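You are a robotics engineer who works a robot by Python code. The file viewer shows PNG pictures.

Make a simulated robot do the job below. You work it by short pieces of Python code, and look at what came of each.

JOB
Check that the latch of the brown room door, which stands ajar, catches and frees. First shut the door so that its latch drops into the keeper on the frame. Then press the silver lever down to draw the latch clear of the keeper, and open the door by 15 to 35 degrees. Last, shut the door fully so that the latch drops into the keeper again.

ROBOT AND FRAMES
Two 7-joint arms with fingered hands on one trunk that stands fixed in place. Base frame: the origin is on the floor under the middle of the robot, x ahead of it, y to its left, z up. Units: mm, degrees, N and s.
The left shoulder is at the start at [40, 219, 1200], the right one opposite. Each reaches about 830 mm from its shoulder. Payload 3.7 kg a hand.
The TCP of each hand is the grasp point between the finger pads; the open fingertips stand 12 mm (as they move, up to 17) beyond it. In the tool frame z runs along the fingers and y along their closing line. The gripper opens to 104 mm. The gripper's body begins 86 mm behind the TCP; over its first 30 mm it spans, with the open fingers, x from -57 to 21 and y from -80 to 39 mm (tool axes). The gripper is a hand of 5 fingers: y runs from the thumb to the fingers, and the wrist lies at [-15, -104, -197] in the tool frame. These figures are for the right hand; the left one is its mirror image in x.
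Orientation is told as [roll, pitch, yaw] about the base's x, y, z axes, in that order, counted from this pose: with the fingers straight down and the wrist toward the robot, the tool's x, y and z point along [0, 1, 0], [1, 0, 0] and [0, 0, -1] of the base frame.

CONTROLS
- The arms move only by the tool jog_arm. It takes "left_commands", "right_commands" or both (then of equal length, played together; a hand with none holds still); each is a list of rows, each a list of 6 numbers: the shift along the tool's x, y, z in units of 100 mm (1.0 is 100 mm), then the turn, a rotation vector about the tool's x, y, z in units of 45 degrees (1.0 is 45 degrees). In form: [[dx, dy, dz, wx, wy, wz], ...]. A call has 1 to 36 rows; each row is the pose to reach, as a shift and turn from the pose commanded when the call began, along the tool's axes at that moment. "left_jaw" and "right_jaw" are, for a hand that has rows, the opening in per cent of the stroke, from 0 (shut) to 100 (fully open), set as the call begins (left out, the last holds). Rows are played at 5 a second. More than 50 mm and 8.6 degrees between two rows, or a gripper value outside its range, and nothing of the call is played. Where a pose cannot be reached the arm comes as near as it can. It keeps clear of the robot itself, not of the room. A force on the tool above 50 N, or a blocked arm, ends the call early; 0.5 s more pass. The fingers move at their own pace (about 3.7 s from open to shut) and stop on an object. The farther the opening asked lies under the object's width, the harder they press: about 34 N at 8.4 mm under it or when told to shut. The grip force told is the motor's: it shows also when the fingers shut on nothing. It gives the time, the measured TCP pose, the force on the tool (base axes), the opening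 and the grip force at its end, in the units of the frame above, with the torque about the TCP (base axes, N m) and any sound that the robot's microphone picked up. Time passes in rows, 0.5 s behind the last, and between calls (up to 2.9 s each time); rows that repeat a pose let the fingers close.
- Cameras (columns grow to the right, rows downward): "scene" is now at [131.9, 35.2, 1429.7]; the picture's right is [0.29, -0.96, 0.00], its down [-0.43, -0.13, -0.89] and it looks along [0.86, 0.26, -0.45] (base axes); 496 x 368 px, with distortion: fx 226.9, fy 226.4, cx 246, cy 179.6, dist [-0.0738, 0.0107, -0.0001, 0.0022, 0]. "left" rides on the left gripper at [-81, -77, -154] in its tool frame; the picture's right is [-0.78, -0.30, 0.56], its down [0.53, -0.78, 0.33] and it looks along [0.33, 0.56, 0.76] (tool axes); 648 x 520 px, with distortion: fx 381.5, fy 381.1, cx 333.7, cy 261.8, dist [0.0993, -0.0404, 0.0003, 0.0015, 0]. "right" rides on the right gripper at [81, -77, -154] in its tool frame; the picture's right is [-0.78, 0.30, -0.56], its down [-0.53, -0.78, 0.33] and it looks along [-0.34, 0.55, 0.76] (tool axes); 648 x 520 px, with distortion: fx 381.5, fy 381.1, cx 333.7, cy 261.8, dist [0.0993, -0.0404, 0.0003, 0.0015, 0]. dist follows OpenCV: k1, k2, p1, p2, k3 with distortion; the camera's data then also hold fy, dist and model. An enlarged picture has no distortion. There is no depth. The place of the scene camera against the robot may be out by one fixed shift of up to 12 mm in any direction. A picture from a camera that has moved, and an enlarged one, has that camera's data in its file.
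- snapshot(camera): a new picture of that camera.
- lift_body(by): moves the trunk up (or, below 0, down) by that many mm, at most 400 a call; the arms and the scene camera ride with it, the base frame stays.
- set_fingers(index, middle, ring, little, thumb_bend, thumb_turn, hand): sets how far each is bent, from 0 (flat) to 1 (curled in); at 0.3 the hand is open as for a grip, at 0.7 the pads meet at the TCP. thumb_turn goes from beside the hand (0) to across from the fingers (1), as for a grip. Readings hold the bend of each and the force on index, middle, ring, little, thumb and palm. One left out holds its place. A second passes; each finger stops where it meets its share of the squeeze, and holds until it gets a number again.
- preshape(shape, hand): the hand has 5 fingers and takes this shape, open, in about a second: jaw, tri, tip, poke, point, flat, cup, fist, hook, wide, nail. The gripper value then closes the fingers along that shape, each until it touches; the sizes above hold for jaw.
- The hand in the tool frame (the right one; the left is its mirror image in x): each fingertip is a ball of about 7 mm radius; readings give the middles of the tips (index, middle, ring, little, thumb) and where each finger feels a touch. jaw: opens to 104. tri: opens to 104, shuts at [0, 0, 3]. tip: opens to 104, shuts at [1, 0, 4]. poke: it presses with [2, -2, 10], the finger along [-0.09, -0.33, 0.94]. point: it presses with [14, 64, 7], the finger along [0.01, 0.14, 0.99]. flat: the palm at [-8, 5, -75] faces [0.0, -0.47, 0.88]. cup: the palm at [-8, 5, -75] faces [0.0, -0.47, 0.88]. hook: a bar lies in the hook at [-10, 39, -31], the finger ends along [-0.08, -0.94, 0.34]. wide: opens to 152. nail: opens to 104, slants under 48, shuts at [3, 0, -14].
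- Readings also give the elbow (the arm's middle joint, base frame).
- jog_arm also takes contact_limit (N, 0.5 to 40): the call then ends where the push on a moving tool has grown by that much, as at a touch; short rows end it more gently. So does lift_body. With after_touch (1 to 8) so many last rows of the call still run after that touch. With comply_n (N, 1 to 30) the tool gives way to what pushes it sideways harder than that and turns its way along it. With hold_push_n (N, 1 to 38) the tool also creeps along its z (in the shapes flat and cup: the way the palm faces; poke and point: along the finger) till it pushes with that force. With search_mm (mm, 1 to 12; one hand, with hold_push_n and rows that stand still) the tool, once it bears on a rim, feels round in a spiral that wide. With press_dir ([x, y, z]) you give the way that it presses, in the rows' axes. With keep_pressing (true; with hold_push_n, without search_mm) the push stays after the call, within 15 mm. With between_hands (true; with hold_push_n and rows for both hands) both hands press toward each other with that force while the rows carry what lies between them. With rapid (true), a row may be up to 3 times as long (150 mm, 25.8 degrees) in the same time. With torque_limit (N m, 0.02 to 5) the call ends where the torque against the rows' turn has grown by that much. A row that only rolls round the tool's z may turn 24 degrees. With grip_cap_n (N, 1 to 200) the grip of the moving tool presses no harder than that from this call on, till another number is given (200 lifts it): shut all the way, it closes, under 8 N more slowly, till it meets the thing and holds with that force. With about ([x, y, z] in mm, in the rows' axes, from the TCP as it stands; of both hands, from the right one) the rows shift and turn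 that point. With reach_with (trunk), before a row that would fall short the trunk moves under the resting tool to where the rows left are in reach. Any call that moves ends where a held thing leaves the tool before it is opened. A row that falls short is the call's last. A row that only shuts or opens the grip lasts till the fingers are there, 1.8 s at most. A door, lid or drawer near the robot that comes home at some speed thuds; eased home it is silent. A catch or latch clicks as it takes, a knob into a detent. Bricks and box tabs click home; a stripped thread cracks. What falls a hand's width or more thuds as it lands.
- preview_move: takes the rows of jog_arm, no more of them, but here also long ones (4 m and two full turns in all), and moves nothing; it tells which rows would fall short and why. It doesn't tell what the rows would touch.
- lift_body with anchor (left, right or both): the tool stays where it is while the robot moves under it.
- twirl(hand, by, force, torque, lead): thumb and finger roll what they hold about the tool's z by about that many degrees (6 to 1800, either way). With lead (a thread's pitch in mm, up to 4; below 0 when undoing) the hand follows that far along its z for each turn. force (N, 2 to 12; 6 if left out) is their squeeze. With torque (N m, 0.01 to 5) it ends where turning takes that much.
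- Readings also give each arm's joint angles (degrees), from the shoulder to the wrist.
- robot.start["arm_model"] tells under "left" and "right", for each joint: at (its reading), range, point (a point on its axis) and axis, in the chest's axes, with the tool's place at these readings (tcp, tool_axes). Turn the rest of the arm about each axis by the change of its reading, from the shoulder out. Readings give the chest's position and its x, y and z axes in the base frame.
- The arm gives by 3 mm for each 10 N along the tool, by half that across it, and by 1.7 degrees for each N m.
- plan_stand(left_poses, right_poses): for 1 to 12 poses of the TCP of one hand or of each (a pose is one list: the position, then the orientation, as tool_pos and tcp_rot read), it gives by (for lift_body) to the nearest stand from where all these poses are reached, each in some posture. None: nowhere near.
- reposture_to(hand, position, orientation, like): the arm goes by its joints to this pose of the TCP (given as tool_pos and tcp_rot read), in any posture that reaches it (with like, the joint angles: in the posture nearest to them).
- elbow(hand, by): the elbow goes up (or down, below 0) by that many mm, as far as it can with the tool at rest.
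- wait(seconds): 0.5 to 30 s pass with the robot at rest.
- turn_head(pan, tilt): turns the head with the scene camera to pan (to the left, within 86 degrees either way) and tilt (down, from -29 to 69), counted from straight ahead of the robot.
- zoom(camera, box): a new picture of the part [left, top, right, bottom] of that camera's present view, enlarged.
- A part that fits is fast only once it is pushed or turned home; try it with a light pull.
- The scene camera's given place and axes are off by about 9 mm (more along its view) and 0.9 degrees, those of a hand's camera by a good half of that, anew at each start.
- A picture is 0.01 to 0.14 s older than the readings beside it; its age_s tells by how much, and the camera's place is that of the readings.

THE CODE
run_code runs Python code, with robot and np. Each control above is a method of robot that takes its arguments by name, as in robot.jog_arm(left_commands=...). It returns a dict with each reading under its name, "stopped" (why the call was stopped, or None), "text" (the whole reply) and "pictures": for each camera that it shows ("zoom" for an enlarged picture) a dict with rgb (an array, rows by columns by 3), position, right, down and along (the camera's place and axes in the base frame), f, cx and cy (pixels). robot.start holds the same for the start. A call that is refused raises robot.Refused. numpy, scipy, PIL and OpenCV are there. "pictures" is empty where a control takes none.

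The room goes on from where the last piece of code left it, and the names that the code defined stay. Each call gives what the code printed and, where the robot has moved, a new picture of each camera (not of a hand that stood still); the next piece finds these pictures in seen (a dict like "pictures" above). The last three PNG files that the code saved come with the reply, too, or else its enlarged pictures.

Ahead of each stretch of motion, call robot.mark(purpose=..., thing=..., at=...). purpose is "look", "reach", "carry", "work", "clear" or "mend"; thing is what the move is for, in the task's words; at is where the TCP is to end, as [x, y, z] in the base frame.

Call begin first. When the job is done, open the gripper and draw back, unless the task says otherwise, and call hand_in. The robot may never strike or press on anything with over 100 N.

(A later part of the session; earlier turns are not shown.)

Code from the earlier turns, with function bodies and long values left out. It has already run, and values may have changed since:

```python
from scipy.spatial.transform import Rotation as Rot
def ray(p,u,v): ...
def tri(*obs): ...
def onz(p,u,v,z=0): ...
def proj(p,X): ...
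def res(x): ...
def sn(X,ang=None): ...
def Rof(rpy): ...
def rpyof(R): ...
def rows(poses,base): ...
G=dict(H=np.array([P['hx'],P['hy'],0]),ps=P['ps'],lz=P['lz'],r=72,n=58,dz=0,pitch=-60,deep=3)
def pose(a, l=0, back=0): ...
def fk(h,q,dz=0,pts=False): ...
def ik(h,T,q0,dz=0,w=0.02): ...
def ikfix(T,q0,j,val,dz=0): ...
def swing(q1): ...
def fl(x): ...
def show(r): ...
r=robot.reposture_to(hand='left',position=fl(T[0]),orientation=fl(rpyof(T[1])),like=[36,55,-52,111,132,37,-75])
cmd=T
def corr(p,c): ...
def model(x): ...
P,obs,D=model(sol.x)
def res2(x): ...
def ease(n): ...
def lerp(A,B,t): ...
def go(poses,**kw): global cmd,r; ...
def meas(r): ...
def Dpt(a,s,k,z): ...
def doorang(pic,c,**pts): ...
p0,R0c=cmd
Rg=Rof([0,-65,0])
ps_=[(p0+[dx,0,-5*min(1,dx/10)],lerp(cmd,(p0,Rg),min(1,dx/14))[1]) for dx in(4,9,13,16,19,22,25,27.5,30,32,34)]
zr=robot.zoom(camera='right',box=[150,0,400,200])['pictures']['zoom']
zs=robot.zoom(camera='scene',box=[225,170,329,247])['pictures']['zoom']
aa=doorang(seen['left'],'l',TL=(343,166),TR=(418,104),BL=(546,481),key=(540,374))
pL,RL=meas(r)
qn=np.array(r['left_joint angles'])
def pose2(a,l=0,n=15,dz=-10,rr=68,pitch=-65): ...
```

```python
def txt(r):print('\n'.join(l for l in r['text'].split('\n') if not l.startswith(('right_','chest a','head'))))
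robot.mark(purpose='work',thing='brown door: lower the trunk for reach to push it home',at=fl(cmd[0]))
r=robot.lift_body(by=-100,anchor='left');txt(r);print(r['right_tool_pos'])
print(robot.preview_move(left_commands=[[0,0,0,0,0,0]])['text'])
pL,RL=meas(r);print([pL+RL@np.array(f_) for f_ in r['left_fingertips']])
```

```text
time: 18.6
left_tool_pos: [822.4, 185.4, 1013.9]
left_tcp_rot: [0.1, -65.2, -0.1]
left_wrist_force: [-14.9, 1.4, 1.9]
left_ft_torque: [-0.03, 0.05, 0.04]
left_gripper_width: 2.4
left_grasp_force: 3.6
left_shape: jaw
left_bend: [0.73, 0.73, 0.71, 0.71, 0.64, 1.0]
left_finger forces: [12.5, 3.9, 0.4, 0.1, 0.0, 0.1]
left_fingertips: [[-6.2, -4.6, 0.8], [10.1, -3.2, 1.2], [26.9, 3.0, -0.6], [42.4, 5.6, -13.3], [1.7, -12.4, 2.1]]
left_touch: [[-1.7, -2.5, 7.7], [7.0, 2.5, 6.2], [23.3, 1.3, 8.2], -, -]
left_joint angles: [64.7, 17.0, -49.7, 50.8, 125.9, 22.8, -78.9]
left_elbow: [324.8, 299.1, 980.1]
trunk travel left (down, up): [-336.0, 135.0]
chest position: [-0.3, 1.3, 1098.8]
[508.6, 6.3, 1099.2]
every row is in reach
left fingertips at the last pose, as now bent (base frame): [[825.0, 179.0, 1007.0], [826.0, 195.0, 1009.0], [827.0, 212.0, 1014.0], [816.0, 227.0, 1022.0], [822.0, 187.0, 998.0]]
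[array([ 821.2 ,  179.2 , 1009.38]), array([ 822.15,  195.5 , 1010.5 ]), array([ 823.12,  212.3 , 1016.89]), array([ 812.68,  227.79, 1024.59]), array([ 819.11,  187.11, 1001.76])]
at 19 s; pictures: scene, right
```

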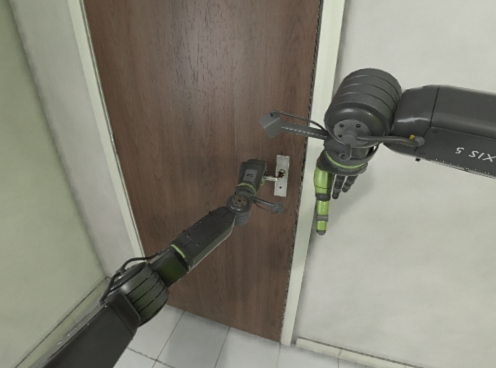

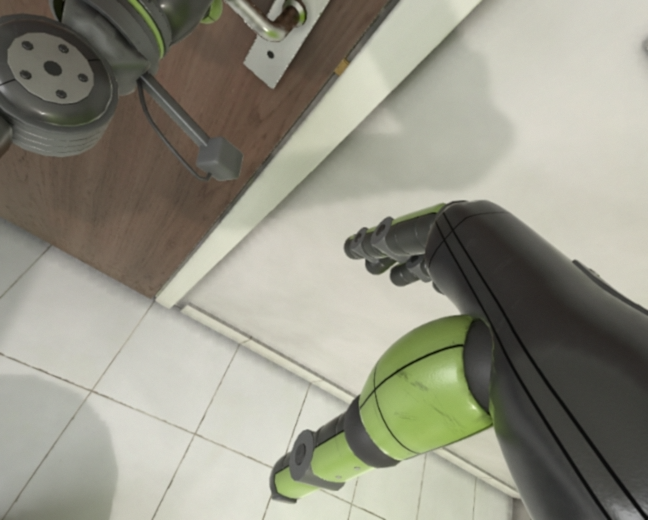

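```python
def getcmd(R=None):
    import re,ast
    t=robot.preview_move(left_commands=[[0,0,0,0,0,0]])['text']
    W=np.array(ast.literal_eval(t[t.index('[['):t.index(']]')+2]));F=np.array(r['left_fingertips'])
    if R is None:R=meas(r)[1]
    return (W-F@R.T).mean(0),R
cmd=getcmd(Rg);print(cmd[0]);p0=cmd[0]
ps_=[(p0+[dx,0,-0.15*dx],Rg) for dx in np.arange(2.5,30.1,2.5)]
robot.mark(purpose='work',thing='brown door: shut it so the latch drops into the keeper',at=fl(ps_[-1][0]))
go(ps_,contact_limit=27);
zr=robot.zoom(camera='right',box=[220,0,400,144])['pictures']['zoom']
zs=robot.zoom(camera='scene',box=[225,140,329,217])['pictures']['zoom']
```

```text
[ 825.96  185.02 1011.27]
time: 20.6
left_tool_pos: [824.8, 186.6, 1014.2]
left_tcp_rot: [-0.5, -66.0, 0.9]
left_wrist_force: [-25.8, 4.1, 0.4]
left_ft_torque: [0.0, -0.29, 0.2]
left_gripper_width: 0.0
left_grasp_force: 33.8
left_shape: jaw
left_bend: [0.74, 0.74, 0.72, 0.72, 0.66, 1.0]
left_finger forces: [0.0, 9.0, 0.8, 0.0, 3.7, 0.0]
left_fingertips: [[-4.6, -6.0, -0.1], [9.3, -4.3, 0.1], [28.5, -0.8, -1.0], [41.9, 2.6, -13.2], [3.0, -9.0, 0.6]]
left_touch: [-, [7.4, 15.0, -0.6], [23.6, -1.5, 7.4], -, [-0.1, -23.4, -52.0]]
left_joint angles: [64.6, 15.4, -47.9, 48.1, 120.1, 22.1, -74.9]
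left_elbow: [323.8, 288.5, 975.6]
left joints allow a turn about the tool's z of: [20.0, -70.0]
chest position: [-2.1, 1.0, 1098.1]
stopped in row 7 (left hand): the force on the tool changed by as much as was asked; the commanded pose now lies on the row's line, as far along as the tool got
cmd [ 855.96  185.02 1006.77] [  0. -65.   0.]
at 21 s; pictures: scene, 064_zoom.png, 065_zoom.png
```

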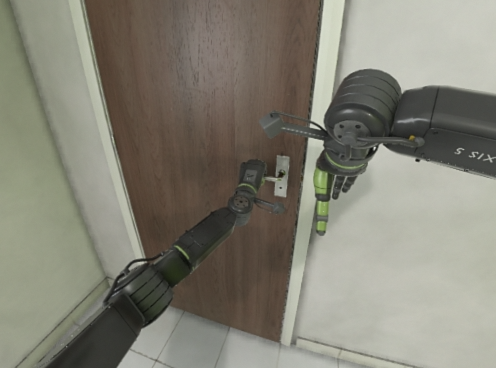

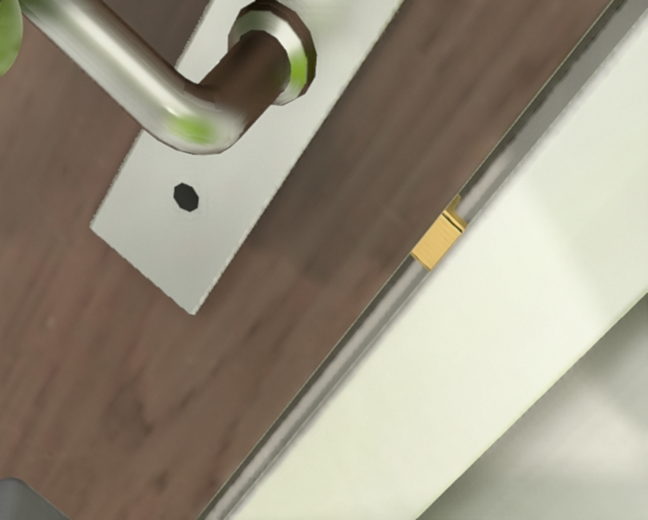

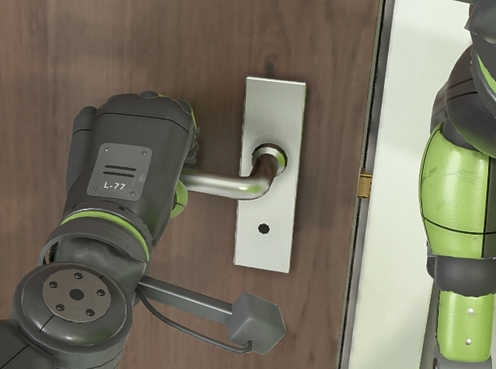

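```python
print(doorang(zs,'s',TL=(246,76),TR=(306,82),BR=(288,273),BL=(233,264),key=(263.5,228.5)))
cmd=getcmd(Rg);print(cmd[0])
ps_=[pose2(1,0,8,-8,68),pose2(1,0,13,-11,69),pose2(1,0,15,-18,71),pose2(1,0,15,-26,73),pose2(1,0,15,-32,74),pose2(1,1,15,-36,74),pose2(1,4,15,-37,74),pose2(1,7,15,-37,74),pose2(1,10,15,-37,74)]
robot.mark(purpose='work',thing='silver lever: press it down to draw the latch in for shutting',at=fl(pose2(1,35,15,-37,74)[0]))
go(ps_);
def looks():
    global zr,zs
    zr=robot.zoom(camera='right',box=[220,0,400,144])['pictures']['zoom']
    zs=robot.zoom(camera='scene',box=[225,140,329,217])['pictures']['zoom']
looks()
```

```text
(np.float64(0.8470578912678692), array([ 0.67,  0.67, -0.17,  1.11,  0.18, -0.39,  1.08,  0.1 ,  0.64,
       -0.09]))
[ 831.94  184.78 1009.82]
time: 23.0
left_tool_pos: [815.1, 183.9, 972.9]
left_tcp_rot: [-22.3, -63.1, 19.1]
left_wrist_force: [-1.3, 0.4, 6.2]
left_ft_torque: [0.05, 0.45, 0.14]
left_gripper_width: 0.0
left_grasp_force: 3.4
left_shape: jaw
left_bend: [0.71, 0.72, 0.72, 0.72, 0.66, 1.0]
left_finger forces: [15.1, 5.9, 0.0, 0.0, 0.0, 0.1]
left_fingertips: [[-7.8, -1.8, 4.1], [12.0, 0.2, 3.3], [28.5, -0.3, -0.2], [41.9, 2.6, -13.2], [3.3, -6.9, 2.1]]
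left_touch: [[-9.1, 11.3, -51.9], [9.1, 3.2, 7.1], -, -, -]
left_joint angles: [58.5, 15.4, -43.5, 51.0, 115.2, 22.3, -64.6]
left_elbow: [311.7, 289.6, 954.0]
left joints allow a turn about the tool's z of: [90.0, -100.0]
chest position: [1.7, 0.1, 1099.6]
cmd [814.22 184.51 969.21] [-22.65 -63.19  19.42]
at 23 s; pictures: scene, right, left, 069_zoom.png, 070_zoom.png
```

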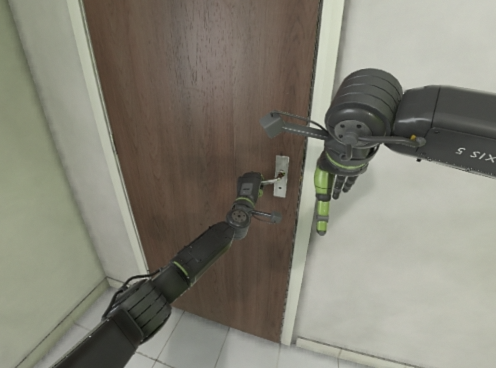

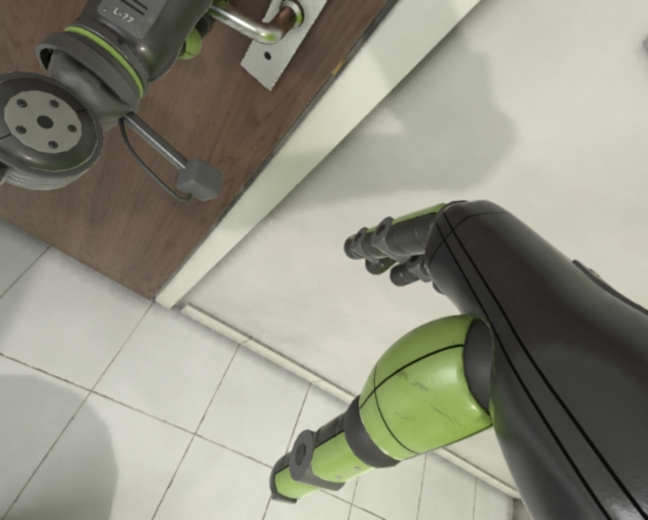

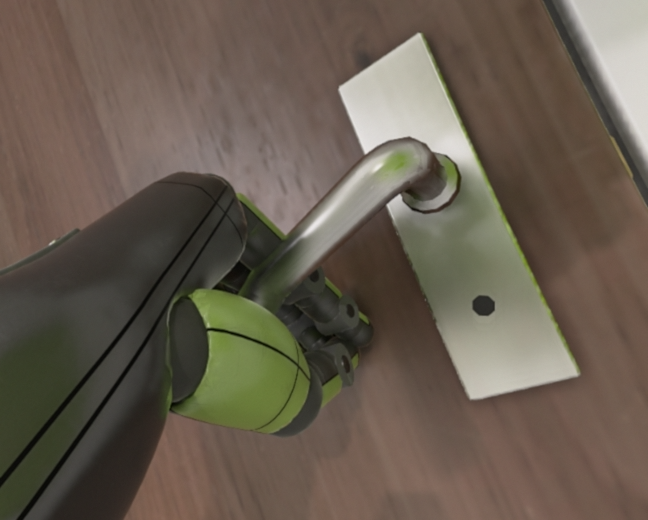

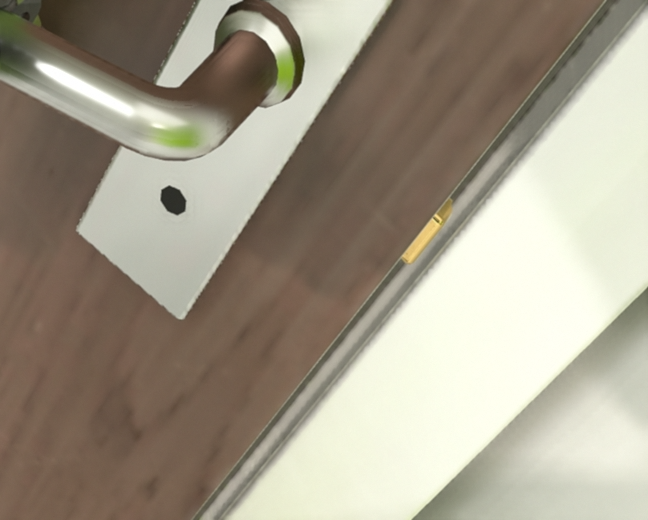

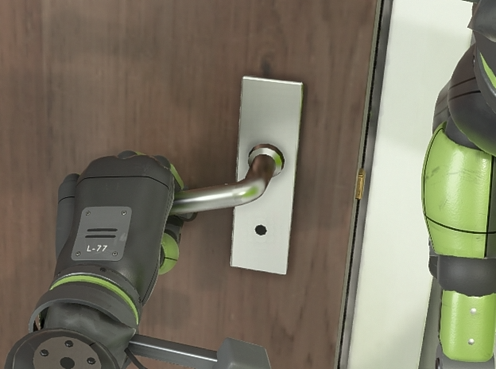

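```python
print(doorang(zs,'s',TL=(242,76),TR=(303,82),BR=(285,275),BL=(229,266),key=(260.5,229.5)))
ps_=[pose2(1,10+30*t,15,-37+11*t,74) for t in np.linspace(0,1,9)[1:]]
go(ps_,contact_limit=9);looks()
```

```text
(np.float64(1.2863119161930112), array([ 0.86,  0.63, -0.35,  1.25,  0.39, -0.37,  1.8 , -0.15,  0.49,
        0.46]))
time: 25.3
left_tool_pos: [815.6, 162.1, 957.8]
left_tcp_rot: [-62.5, -43.6, 52.3]
left_wrist_force: [0.1, 5.8, 12.0]
left_ft_torque: [0.13, 0.76, -0.18]
left_gripper_width: 0.0
left_grasp_force: 3.1
left_shape: jaw
left_bend: [0.71, 0.72, 0.72, 0.72, 0.66, 1.0]
left_finger forces: [21.7, 4.5, 0.0, 0.0, 0.0, 0.0]
left_fingertips: [[-7.8, -1.8, 4.1], [12.1, 0.9, 4.1], [28.5, -0.3, -0.2], [41.9, 2.6, -13.2], [3.1, -8.2, 0.7]]
left_touch: [[-9.0, 11.5, -51.9], [9.7, 2.5, 6.3], -, -, -]
left_joint angles: [55.9, 8.1, -35.1, 46.9, 112.6, 25.4, -42.4]
left_elbow: [311.7, 251.5, 935.5]
left joints allow a turn about the tool's z of: [60.0, -110.0]
chest position: [1.5, -0.3, 1099.1]
cmd [813.75 158.04 951.02] [-63.27 -43.97  53.04]
at 25 s; pictures: scene, left, 073_zoom.png, 074_zoom.png
```

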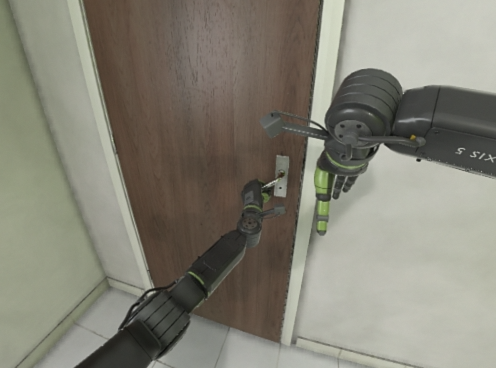

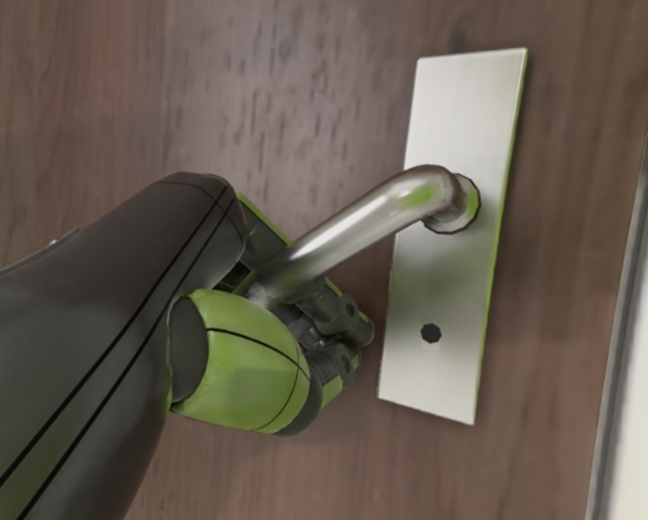

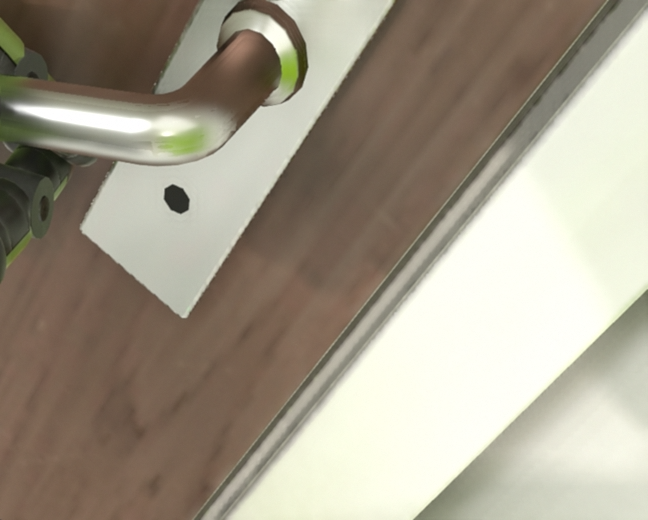

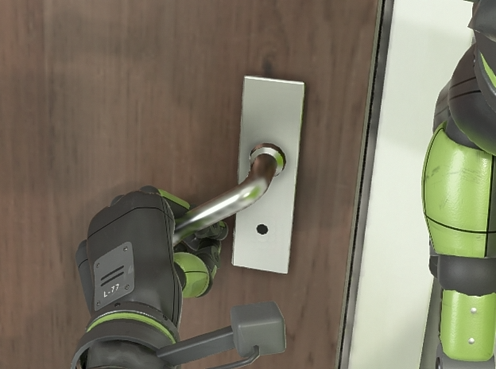

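```python
ps_=[pose2(a_,40,15,-26,74) for a_ in np.linspace(1,-1.1,10)[1:]]
robot.mark(purpose='work',thing='brown door: ease it shut',at=fl(pose2(0,40,15,-26,74)[0]))
go(ps_,contact_limit=12);looks()
```

```text
time: 28.0
left_tool_pos: [837.1, 159.8, 955.4]
left_tcp_rot: [-62.8, -43.9, 54.3]
left_wrist_force: [-8.4, 2.3, 5.1]
left_ft_torque: [-0.04, 0.44, -0.23]
left_gripper_width: 0.0
left_grasp_force: 2.5
left_shape: jaw
left_bend: [0.72, 0.72, 0.72, 0.72, 0.67, 1.0]
left_finger forces: [18.5, 9.4, 0.0, 0.2, 0.1, 0.0]
left_fingertips: [[-7.2, -2.5, 2.0], [10.2, -0.8, 2.7], [28.5, -0.3, -0.2], [42.4, 2.1, -13.4], [4.0, -8.7, 0.6]]
left_touch: [[-2.6, -1.6, 7.5], [8.3, 1.1, 5.7], -, -, -]
left_joint angles: [62.6, 4.1, -38.6, 31.8, 100.3, 26.2, -25.9]
left_elbow: [331.5, 230.7, 963.4]
left joints allow a turn about the tool's z of: [30.0, -70.0]
chest position: [0.1, 0.4, 1098.4]
heard: click
stopped in row 9 (left hand): the force on the tool changed by as much as was asked; the commanded pose now lies on the row's line, as far along as the tool got
cmd [838.43 157.51 951.02] [-63.27 -43.97  55.14]
at 28 s; pictures: scene, left, 077_zoom.png, 078_zoom.png
```

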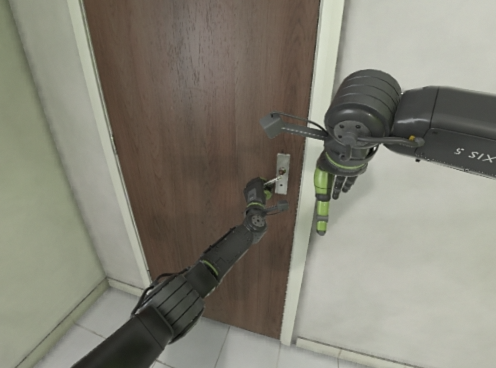

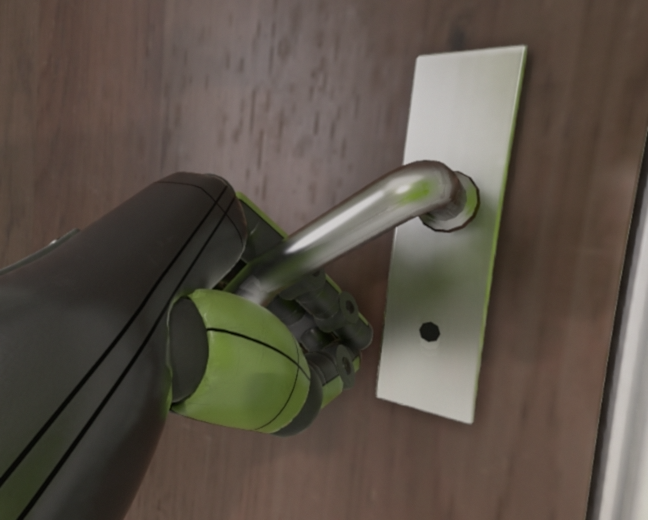

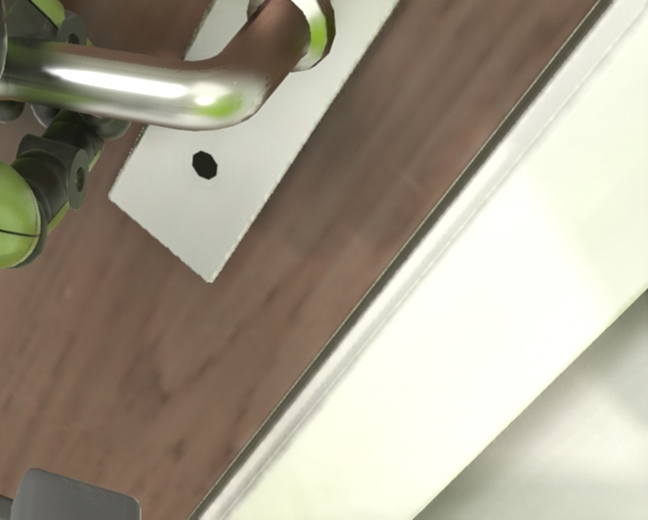

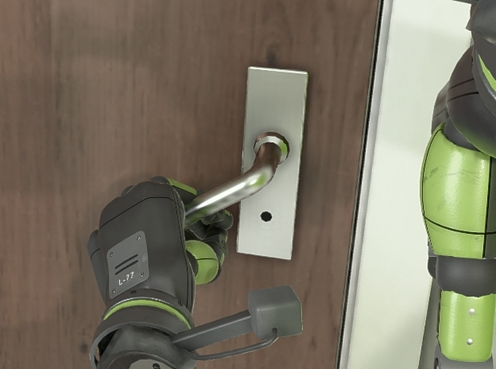

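```python
print(doorang(zs,'s',TL=(248,66),TR=(308,72),BR=(290,260),BL=(237,252),key=(266.5,216.5)))
cmd=getcmd(pose2(-1.0,40)[1]);print(cmd[0])
ps_=[pose2(-1*(1-t),40*(1-t),0,-26+13*t,74) for t in ease(9)]
ps_=[(np.array([cmd[0][0]-2.5*min(1,(i+1)/2),p[1],p[2]]),R) for i,(p,R) in enumerate(ps_)]
robot.mark(purpose='work',thing='silver lever: let it rise so the latch drops into the keeper',at=fl(ps_[-1][0]))
go(ps_);looks()
```

```text
(np.float64(-0.5446643948273792), array([ 0.99,  0.63, -0.52,  0.31,  0.21, -0.41, -0.34,  0.04, -0.1 ,
       -0.2 ]))
[837.96 160.05 954.49]
time: 30.3
left_tool_pos: [836.3, 190.9, 1003.2]
left_tcp_rot: [0.4, -64.6, -0.5]
left_wrist_force: [-8.1, 0.6, -3.1]
left_ft_torque: [-0.03, 0.04, 0.02]
left_gripper_width: 0.5
left_grasp_force: 3.0
left_shape: jaw
left_bend: [0.72, 0.72, 0.71, 0.71, 0.64, 1.0]
left_finger forces: [5.1, 4.6, 0.1, 0.1, 0.1, 0.0]
left_fingertips: [[-7.2, -2.5, 2.0], [12.3, 0.1, 1.4], [27.6, 3.0, 0.0], [41.6, 8.0, -12.7], [2.7, -9.0, 0.0]]
left_touch: [[-3.4, -0.9, 7.0], [8.8, 4.0, 6.4], -, -, -]
left_joint angles: [63.7, 12.5, -39.7, 43.7, 112.3, 16.3, -74.5]
left_elbow: [327.0, 275.1, 976.2]
left joints allow a turn about the tool's z of: [10.0, -70.0]
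chest position: [3.1, -0.0, 1099.2]
heard: thud
cmd [ 835.46  191.7  1005.5 ] [  0. -65.   0.]
at 30 s; pictures: scene, left, 082_zoom.png, 083_zoom.png
```

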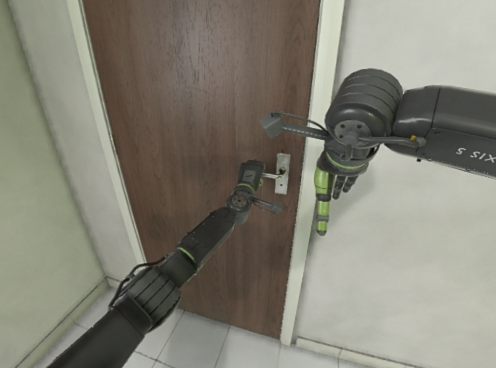

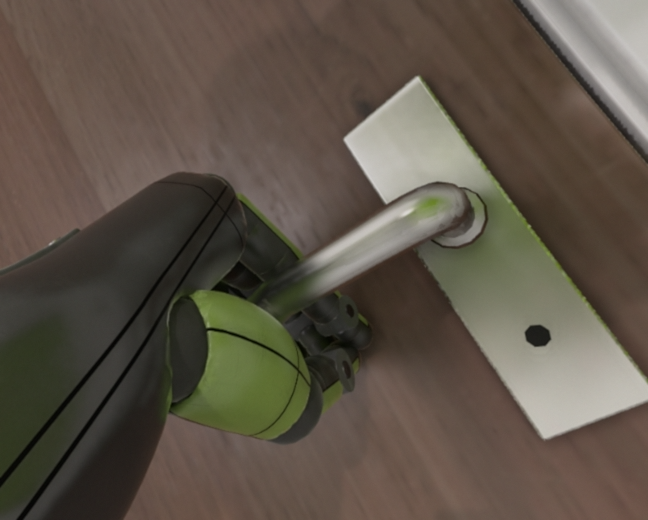

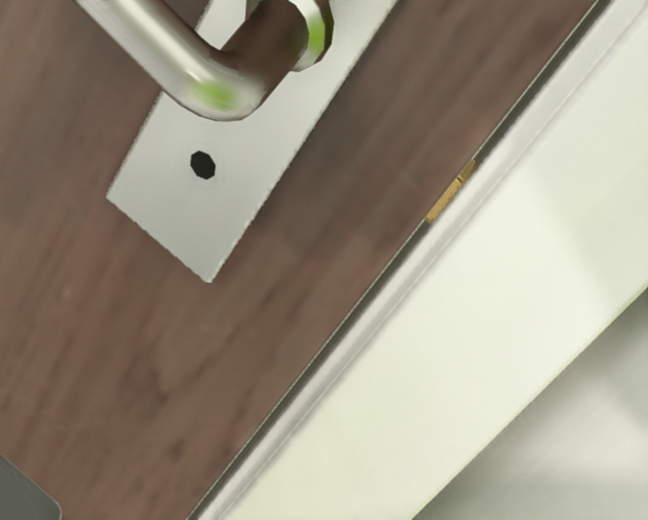

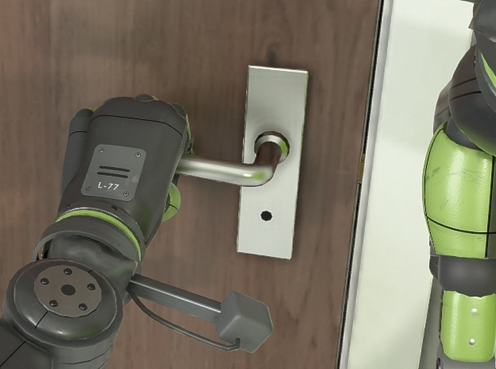

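```python
p0=cmd[0].copy();p1=np.array([812,190,1013.])
robot.mark(purpose='work',thing='brown door: light pull to check that the latch holds',at=[800,190,1013])
go([(p0+(p1-p0)*np.array([t,t*t,t*t]),Rg) for t in(0.2,0.5,0.8,1)]);
go([(p1-[d,0,0],Rg) for d in(3,6,9,11,13,15,17,19)],contact_limit=6);looks()
```

```text
time: 31.6
left_tool_pos: [816.6, 189.6, 1010.2]
left_tcp_rot: [-0.1, -64.5, 0.1]
left_wrist_force: [11.9, 0.9, -0.4]
left_ft_torque: [-0.13, 0.15, 0.08]
left_gripper_width: 0.1
left_grasp_force: 34.0
left_shape: jaw
left_bend: [0.72, 0.7, 0.72, 0.71, 0.68, 1.0]
left_finger forces: [13.3, 0.0, 0.0, 0.0, 8.8, 0.0]
left_fingertips: [[-4.2, -1.1, 2.9], [11.2, 4.7, 6.2], [28.4, -0.3, -0.1], [43.1, 7.2, -12.0], [5.3, -0.2, -1.8]]
left_touch: [[-6.6, 8.5, -30.2], -, -, -, [4.2, -7.4, -26.9]]
left_joint angles: [60.6, 17.7, -42.9, 56.7, 131.6, 22.1, -90.4]
left_elbow: [310.7, 302.6, 961.6]
left joints allow a turn about the tool's z of: [100.0, -100.0]
chest position: [6.4, 0.9, 1099.6]
cmd [ 812.  190. 1013.] [  0. -65.   0.]
time: 32.6
left_tool_pos: [816.8, 191.0, 1008.7]
left_tcp_rot: [-0.9, -64.1, 1.2]
left_wrist_force: [10.6, -0.5, 0.8]
left_ft_torque: [-0.16, 0.13, 0.1]
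left_gripper_width: 0.1
left_grasp_force: 34.0
left_shape: jaw
left_bend: [0.72, 0.7, 0.72, 0.71, 0.71, 1.0]
left_finger forces: [19.4, 0.0, 0.0, 0.2, 14.7, 0.0]
left_fingertips: [[-6.0, -1.3, 1.6], [11.7, 5.4, 6.1], [28.4, -0.3, -0.1], [41.5, 5.9, -12.6], [4.1, -0.1, -1.2]]
left_touch: [[-7.5, 7.7, -30.0], -, -, -, [3.5, -6.8, -28.1]]
left_joint angles: [60.7, 17.5, -43.0, 56.4, 131.9, 22.7, -90.6]
left_elbow: [311.6, 300.8, 960.1]
left joints allow a turn about the tool's z of: [100.0, -100.0]
chest position: [5.9, 0.7, 1099.6]
stopped in row 3 (left hand): the force on the tool changed by as much as was asked; the commanded pose now lies on the row's line, as far along as the tool got
cmd [ 793.  190. 1013.] [  0. -65.   0.]
at 33 s; pictures: scene, left, 087_zoom.png, 088_zoom.png
```

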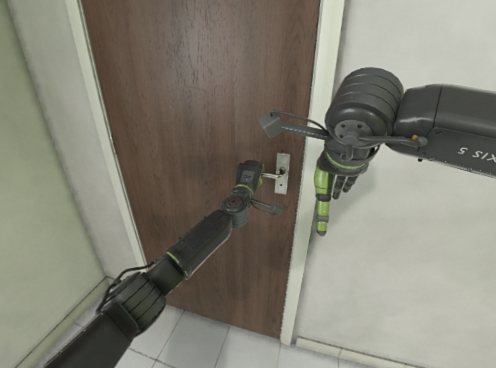

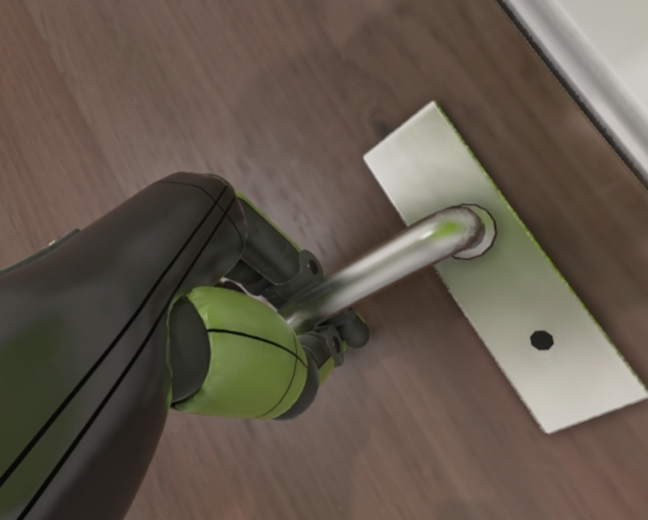

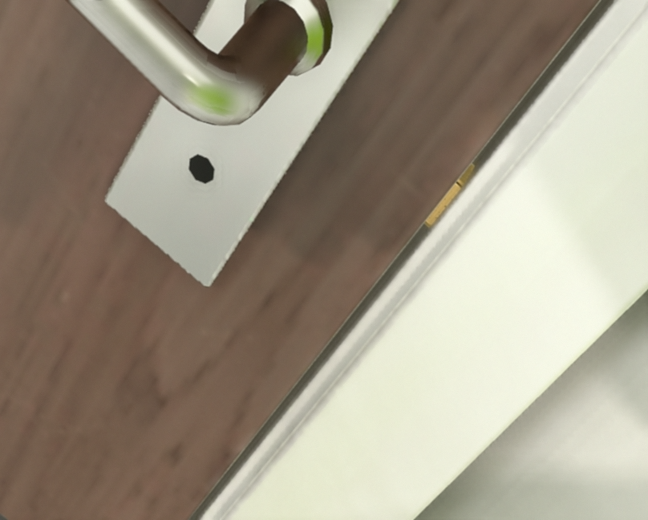

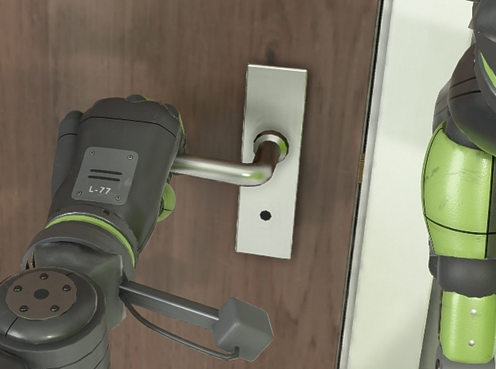

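```python
print(doorang(zs,'s',TL=(247,64),TR=(308,70),BR=(290,259),BL=(236,251),key=(265.5,215.5)))
cmd=getcmd(Rg);print(cmd[0]);a0=-0.45
press=[pose2(a0,0,24,-9,73),pose2(a0,0.5,19,-14,74)]+[pose2(a0,l,17,d,74) for l,d in((3,-20),(8,-23),(14,-24),(20,-25),(26,-26),(31,-26),(35,-26),(37,-26))]
opn=[pose2(a0+23*t,37,17,-26,74) for t in ease(20)]
print(robot.preview_move(left_commands=rows(press+opn,cmd))['text'])
robot.mark(purpose='work',thing='silver lever: press it down to draw the latch clear of the keeper',at=fl(press[-1][0]))
go(press);looks()
```

```text
(np.float64(-0.4100340935258537), array([ 1.03,  0.36, -0.94,  0.1 , -0.21, -0.17, -0.18,  0.17,  0.25,
       -0.27]))
[ 812.71  189.86 1012.74]
every row is in reach
left fingertips at the last pose, as now bent (base frame): [[567.0, 214.0, 955.0], [579.0, 227.0, 949.0], [577.0, 241.0, 937.0], [575.0, 261.0, 937.0], [569.0, 224.0, 953.0]]
time: 35.1
left_tool_pos: [830.5, 166.6, 959.2]
left_tcp_rot: [-60.4, -46.4, 52.5]
left_wrist_force: [-1.0, 5.6, 12.2]
left_ft_torque: [0.01, 0.57, -0.17]
left_gripper_width: 0.1
left_grasp_force: 20.1
left_shape: jaw
left_bend: [0.73, 0.68, 0.72, 0.72, 0.76, 1.0]
left_finger forces: [11.4, 0.0, 0.1, 0.0, 0.0, 0.0]
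left_fingertips: [[-6.0, -5.5, 0.7], [11.3, 5.6, 7.3], [28.4, -0.3, -0.1], [42.4, 0.4, -12.5], [2.3, 4.3, -1.8]]
left_touch: [[-8.8, 10.8, -44.7], -, -, -, -]
left_joint angles: [58.9, 4.7, -31.5, 38.4, 100.1, 23.7, -35.9]
left_elbow: [320.0, 232.7, 948.3]
left joints allow a turn about the tool's z of: [50.0, -90.0]
chest position: [1.2, 1.6, 1099.4]
cmd [828.76 161.04 953.2 ] [-60.71 -46.37  52.68]
at 36 s; pictures: scene, left, 093_zoom.png, 094_zoom.png
```

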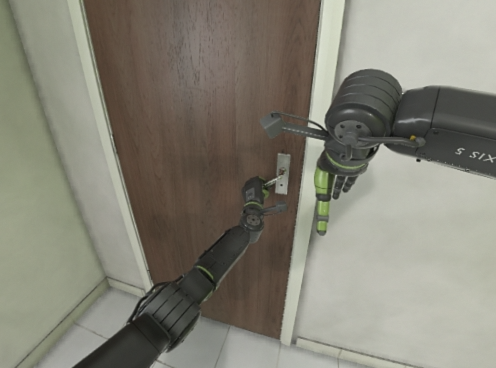

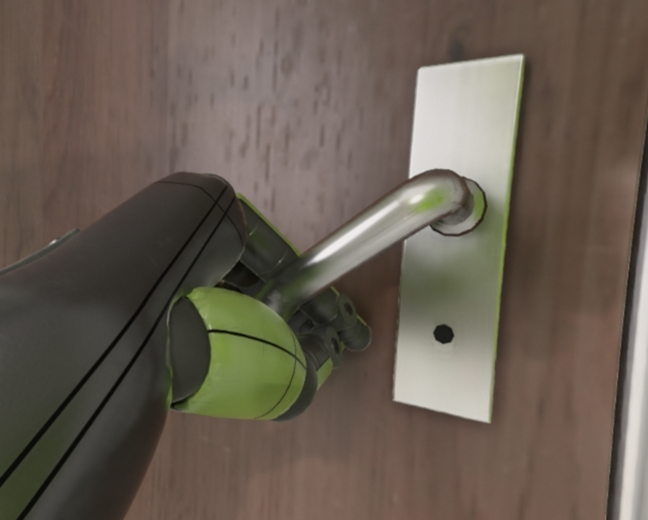

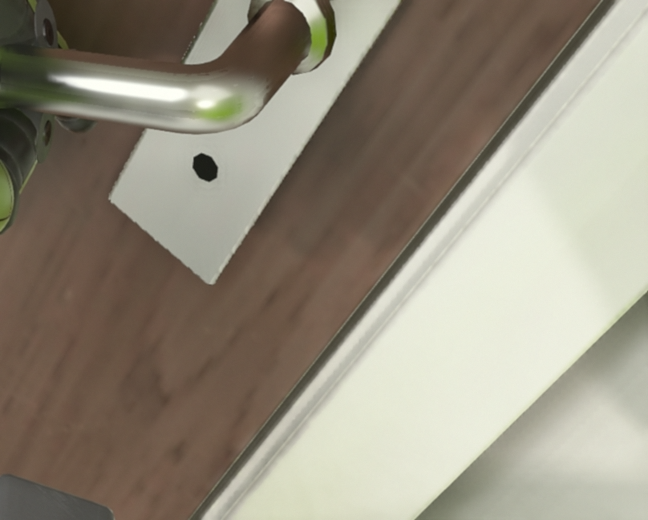

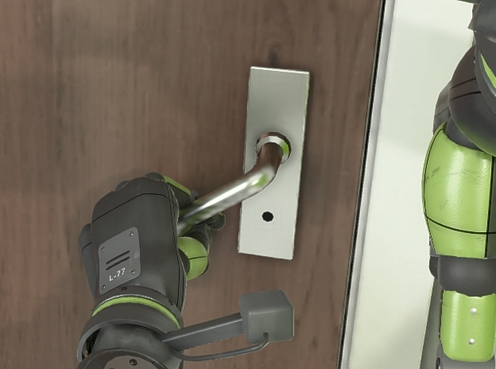

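```python
opn=[pose2(a0+23*t,37,17,-26+2*min(1,t*5),74) for t in ease(22)]
robot.mark(purpose='work',thing='brown door: pull it open by about 23 degrees',at=fl(opn[-1][0]))
go(opn);
print(proj(r['pictures']['scene'],Dpt(22.5,713,3,1000)) if 'scene' in r['pictures'] else None)
zs=robot.zoom(camera='scene',box=[185,165,315,261])['pictures']['zoom']
```

```text
time: 40.5
left_tool_pos: [569.0, 222.5, 957.9]
left_tcp_rot: [-59.9, -46.1, 28.9]
left_wrist_force: [0.7, -0.1, 3.9]
left_ft_torque: [0.14, 0.35, -0.06]
left_gripper_width: 0.1
left_grasp_force: 3.1
left_shape: jaw
left_bend: [0.71, 0.71, 0.72, 0.72, 0.66, 1.0]
left_finger forces: [6.2, 0.1, 0.1, 0.0, 0.1, 0.0]
left_fingertips: [[-8.1, -1.2, 3.4], [12.3, 0.4, 5.2], [28.4, -0.3, -0.1], [42.2, 1.1, -11.8], [2.9, -5.1, -1.0]]
left_touch: [[-10.2, 11.8, -50.2], -, -, -, -]
left_joint angles: [15.6, 51.0, -24.9, 112.7, 143.9, 17.9, -56.1]
left_elbow: [111.8, 460.7, 904.8]
left joints allow a turn about the tool's z of: [200.0, -30.0]
chest position: [1.5, 1.6, 1099.7]
cmd [568.46 219.98 954.8 ] [-60.71 -46.37  29.68]
None
at 40 s; pictures: scene, left, 097_zoom.png
```

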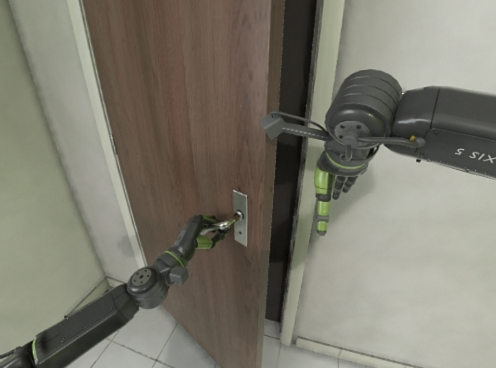

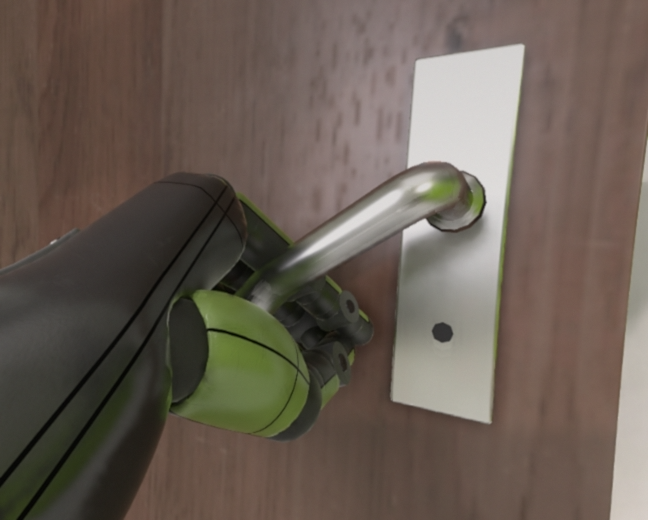

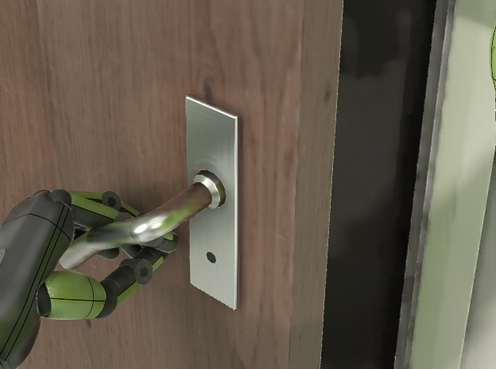

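```python
m1=doorang(zs,'s',TL=(186,96),TR=(237,117),BR=(235,309),BL=(190,283),key=(211,257))
m2=doorang(seen['left'],'l',TL=(416,60),TR=(524,44),BR=(491,423),BL=(391,401),key=(442,332))
print(m1,m2,'open by',m1[0]-a0,m2[0]-a0)
assert 18<m1[0]-a0<30
robot.mark(purpose='work',thing='brown door: shut it fully again',at=fl(pose2(a0,37,12,-26,74)[0]))
go([pose2(a0+23+(0.6-a0-23)*t,37,17-2*t,-24-2*t,74) for t in ease(21)]);
if not r['stopped']:
    go([pose2(a_,37,15,-26,74) for a_ in np.linspace(0.6,-1.2,10)[1:]],contact_limit=12)
looks()
```

```text
(np.float64(23.037069532044402), array([-0.26, -0.36, -0.65,  0.1 ,  0.59,  1.14,  0.65,  0.48,  1.21,
        0.32])) (np.float64(23.31009427642305), array([1.95, 7.85, 2.75, 8.47, 1.48, 9.72, 2.36, 6.94, 2.97, 9.26])) open by 23.4870695320444 23.76009427642305
time: 45.0
left_tool_pos: [819.8, 163.3, 957.1]
left_tcp_rot: [-60.1, -46.2, 50.6]
left_wrist_force: [0.0, 4.7, 5.8]
left_ft_torque: [-0.06, 0.36, -0.23]
left_gripper_width: 0.1
left_grasp_force: 3.0
left_shape: jaw
left_bend: [0.71, 0.71, 0.72, 0.72, 0.65, 1.0]
left_finger forces: [11.6, 0.0, 0.0, 0.0, 0.0, 0.0]
left_fingertips: [[-8.1, -1.2, 3.4], [10.8, 0.5, 4.9], [28.4, -0.3, -0.1], [42.2, 1.1, -11.8], [2.1, -6.2, -0.9]]
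left_touch: [[-10.6, 12.3, -50.2], -, -, -, -]
left_joint angles: [56.0, 7.1, -32.2, 45.2, 107.5, 23.3, -42.8]
left_elbow: [311.7, 248.2, 933.7]
left joints allow a turn about the tool's z of: [60.0, -110.0]
chest position: [3.7, 1.5, 1097.6]
cmd [818.49 161.35 953.2 ] [-60.71 -46.37  51.63]
time: 47.3
left_tool_pos: [836.7, 165.3, 956.0]
left_tcp_rot: [-60.2, -46.3, 53.0]
left_wrist_force: [-12.1, 5.3, 7.0]
left_ft_torque: [-0.02, 0.22, -0.06]
left_gripper_width: 1.4
left_grasp_force: 2.8
left_shape: jaw
left_bend: [0.72, 0.72, 0.72, 0.72, 0.64, 1.0]
left_finger forces: [11.0, 12.0, 0.1, 0.1, 0.0, 0.0]
left_fingertips: [[-8.7, -3.2, 1.6], [12.1, -0.2, 3.4], [28.4, -0.3, -0.1], [42.2, 1.1, -11.8], [3.2, -6.4, -0.4]]
left_touch: [[-3.5, -0.6, 6.1], [8.5, 1.7, 6.3], -, -, -]
left_joint angles: [62.2, 3.8, -35.9, 31.7, 97.1, 25.2, -28.4]
left_elbow: [326.9, 227.8, 965.6]
left joints allow a turn about the tool's z of: [30.0, -60.0]
chest position: [-0.2, 1.5, 1098.2]
heard: click
cmd [839.53 160.98 953.2 ] [-60.71 -46.37  53.43]
at 47 s; pictures: scene, left, 101_zoom.png, 102_zoom.png
```

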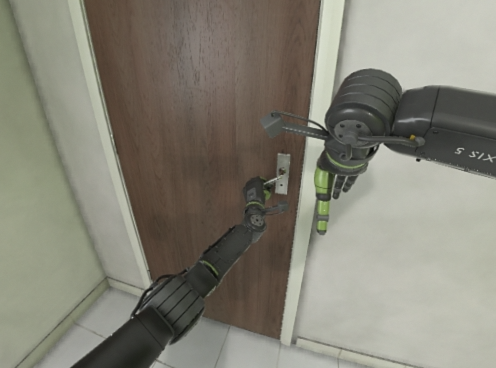

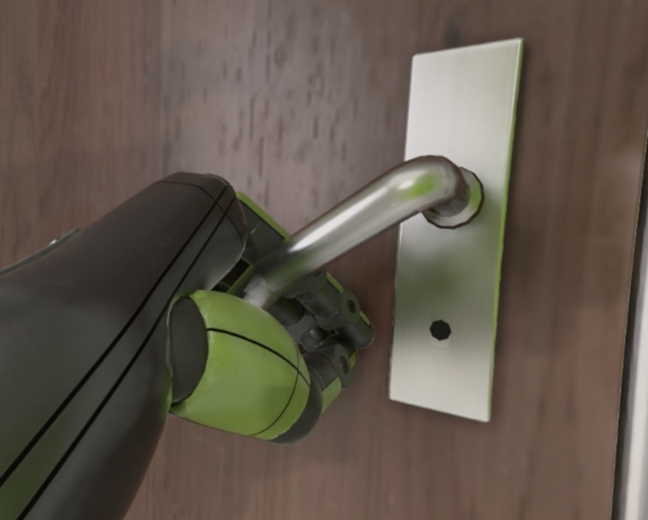

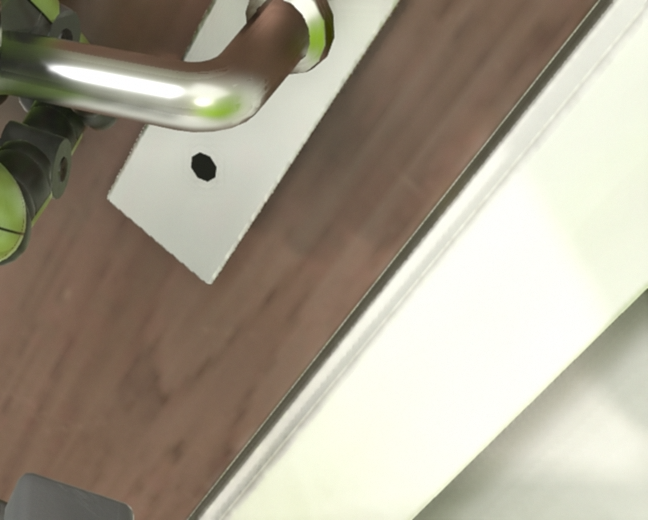

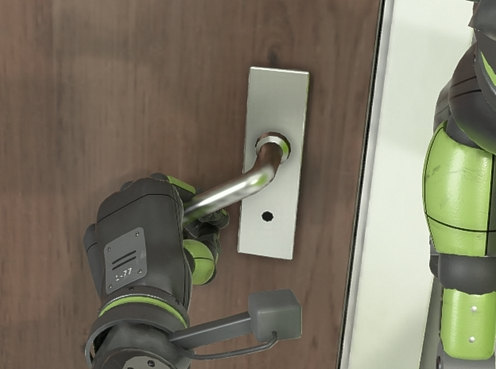

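```python
x0=cmd[0][0]
ps_=[pose2(-1.2*(1-t),37*(1-t),0,-26+8*t,74) for t in ease(13)]
ps_=[(np.array([x0+(834.5-x0)*min(1,(i+1)/3),p[1],p[2]]),R) for i,(p,R) in enumerate(ps_)]
ps_+=[(np.array([833.5,191.3,1004]),Rg),(np.array([830,191,1008]),Rg),(np.array([827,190.5,1010]),Rg)]
robot.mark(purpose='work',thing='silver lever: let it rise so the latch drops into the keeper',at=fl(ps_[-1][0]))
go(ps_);
robot.mark(purpose='work',thing='brown door: light pull to check that the latch holds',at=[812,190,1012])
go([(np.array([x,190.3,1012.]),Rg) for x in(823,819.5,816.5,814,812,810)],contact_limit=9);looks()
```

```text
time: 51.6
left_tool_pos: [826.7, 190.9, 1010.2]
left_tcp_rot: [0.6, -64.9, -0.8]
left_wrist_force: [-0.7, 1.0, -0.2]
left_ft_torque: [0.02, 0.03, 0.0]
left_gripper_width: 1.6
left_grasp_force: 13.2
left_shape: jaw
left_bend: [0.71, 0.71, 0.71, 0.71, 0.66, 1.0]
left_finger forces: [0.0, 0.0, 0.0, 0.0, 0.1, 0.0]
left_fingertips: [[-1.9, -1.2, 3.9], [12.1, 3.6, 4.8], [27.6, 3.9, -0.6], [42.2, 5.0, -12.1], [4.9, -3.0, -2.7]]
left_joint angles: [61.4, 13.9, -37.8, 50.2, 123.0, 17.6, -87.1]
left_elbow: [323.3, 280.5, 967.4]
left joints allow a turn about the tool's z of: [80.0, -80.0]
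chest position: [2.6, 0.2, 1098.6]
heard: thud
cmd [ 827.   190.5 1010. ] [  0. -65.   0.]
time: 53.3
left_tool_pos: [816.7, 189.1, 1011.3]
left_tcp_rot: [0.2, -64.7, -0.1]
left_wrist_force: [5.0, -2.9, -0.9]
left_ft_torque: [-0.13, 0.07, 0.15]
left_gripper_width: 0.0
left_grasp_force: 34.0
left_shape: jaw
left_bend: [0.71, 0.71, 0.72, 0.72, 0.68, 1.0]
left_finger forces: [20.2, 0.1, 0.0, 0.4, 17.8, 0.0]
left_fingertips: [[-5.9, -0.7, 2.2], [11.8, 2.0, 4.8], [27.3, -0.6, -0.1], [42.0, 2.8, -12.6], [3.3, -2.5, -2.0]]
left_touch: [[-7.1, 5.1, -28.9], -, -, [43.5, -0.3, -19.4], [2.9, -9.6, -26.9]]
left_joint angles: [60.1, 16.5, -40.2, 56.0, 130.9, 20.9, -92.4]
left_elbow: [313.6, 296.9, 956.8]
left joints allow a turn about the tool's z of: [90.0, -100.0]
chest position: [3.7, 0.7, 1098.1]
stopped in row 6 (left hand): the force on the tool changed by as much as was asked; the commanded pose now lies on the row's line, as far along as the tool got
cmd [ 810.   190.3 1012. ] [  0. -65.   0.]
at 53 s; pictures: scene, left, 106_zoom.png, 107_zoom.png
```

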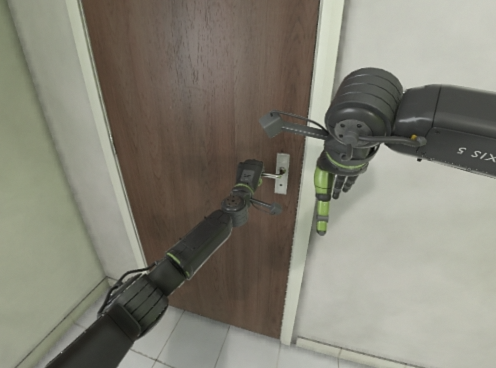

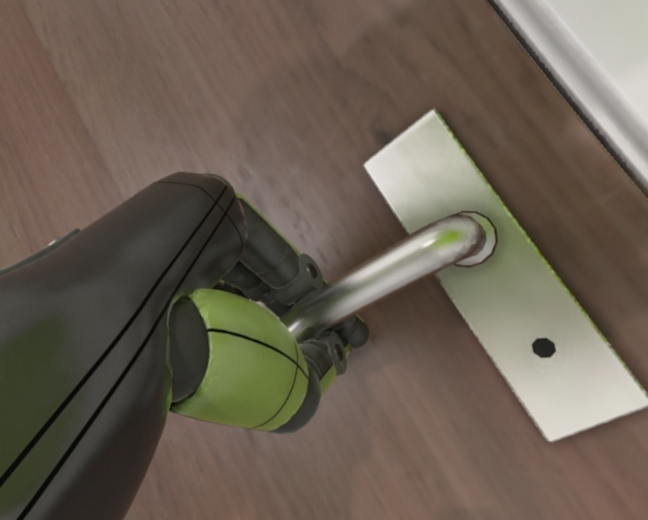

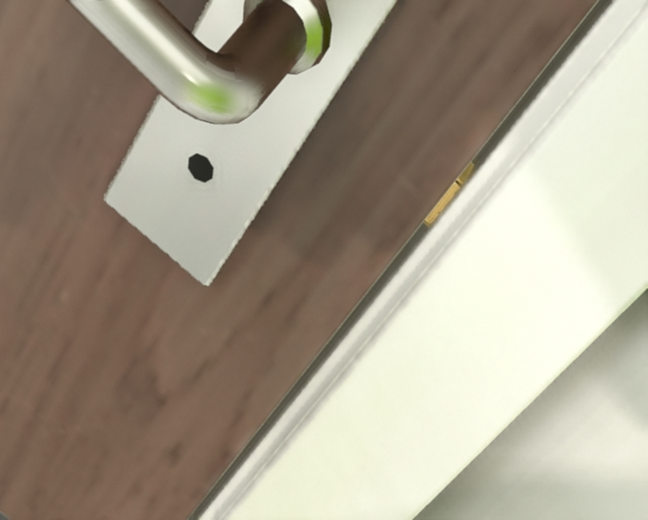

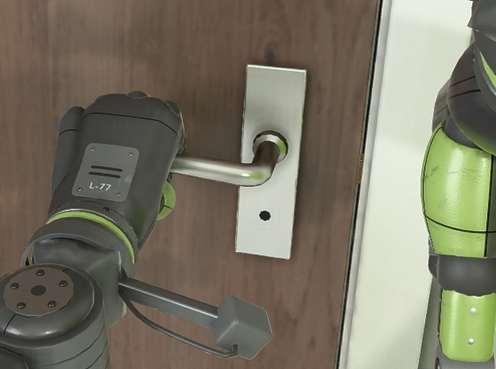

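```python
cmd=getcmd(Rg);p0=cmd[0].copy();print(p0)
ps_=[(p0-Rg[:,2]*d-Rg[:,1]*min(2,d),Rg) for d in(0,0.5,2,5,11,21,36,56,79,102,123,139,148,150)]
robot.mark(purpose='clear',thing='silver lever',at=fl(ps_[-1][0]))
go(ps_,left_jaw=100);looks()
```

```text
[ 815.11  190.3  1012.37]
time: 62.4
left_tool_pos: [679.1, 189.2, 1073.0]
left_tcp_rot: [0.2, -64.9, -0.2]
left_wrist_force: [0.0, -0.6, -0.4]
left_ft_torque: [0.02, -0.01, 0.0]
left_gripper_width: 97.9
left_grasp_force: 0.1
left_shape: jaw
left_bend: [0.3, 0.3, 0.3, 0.31, 0.35, 0.97]
left_finger forces: [0.0, 0.0, 0.1, 0.0, 0.1, 0.0]
left_fingertips: [[-5.9, 57.5, 3.0], [11.2, 60.8, 4.1], [26.3, 58.8, 0.1], [42.4, 57.3, -19.2], [-0.9, -59.5, 2.0]]
left_joint angles: [54.5, 37.2, -47.0, 102.2, 159.6, 47.9, -110.4]
left_elbow: [262.3, 397.6, 957.7]
left joints allow a turn about the tool's z of: [280.0, -240.0]
chest position: [2.3, 0.4, 1098.7]
cmd [ 678.32  190.3  1073.95] [  0. -65.   0.]
at 62 s; pictures: scene, left, 111_zoom.png, 112_zoom.png
```

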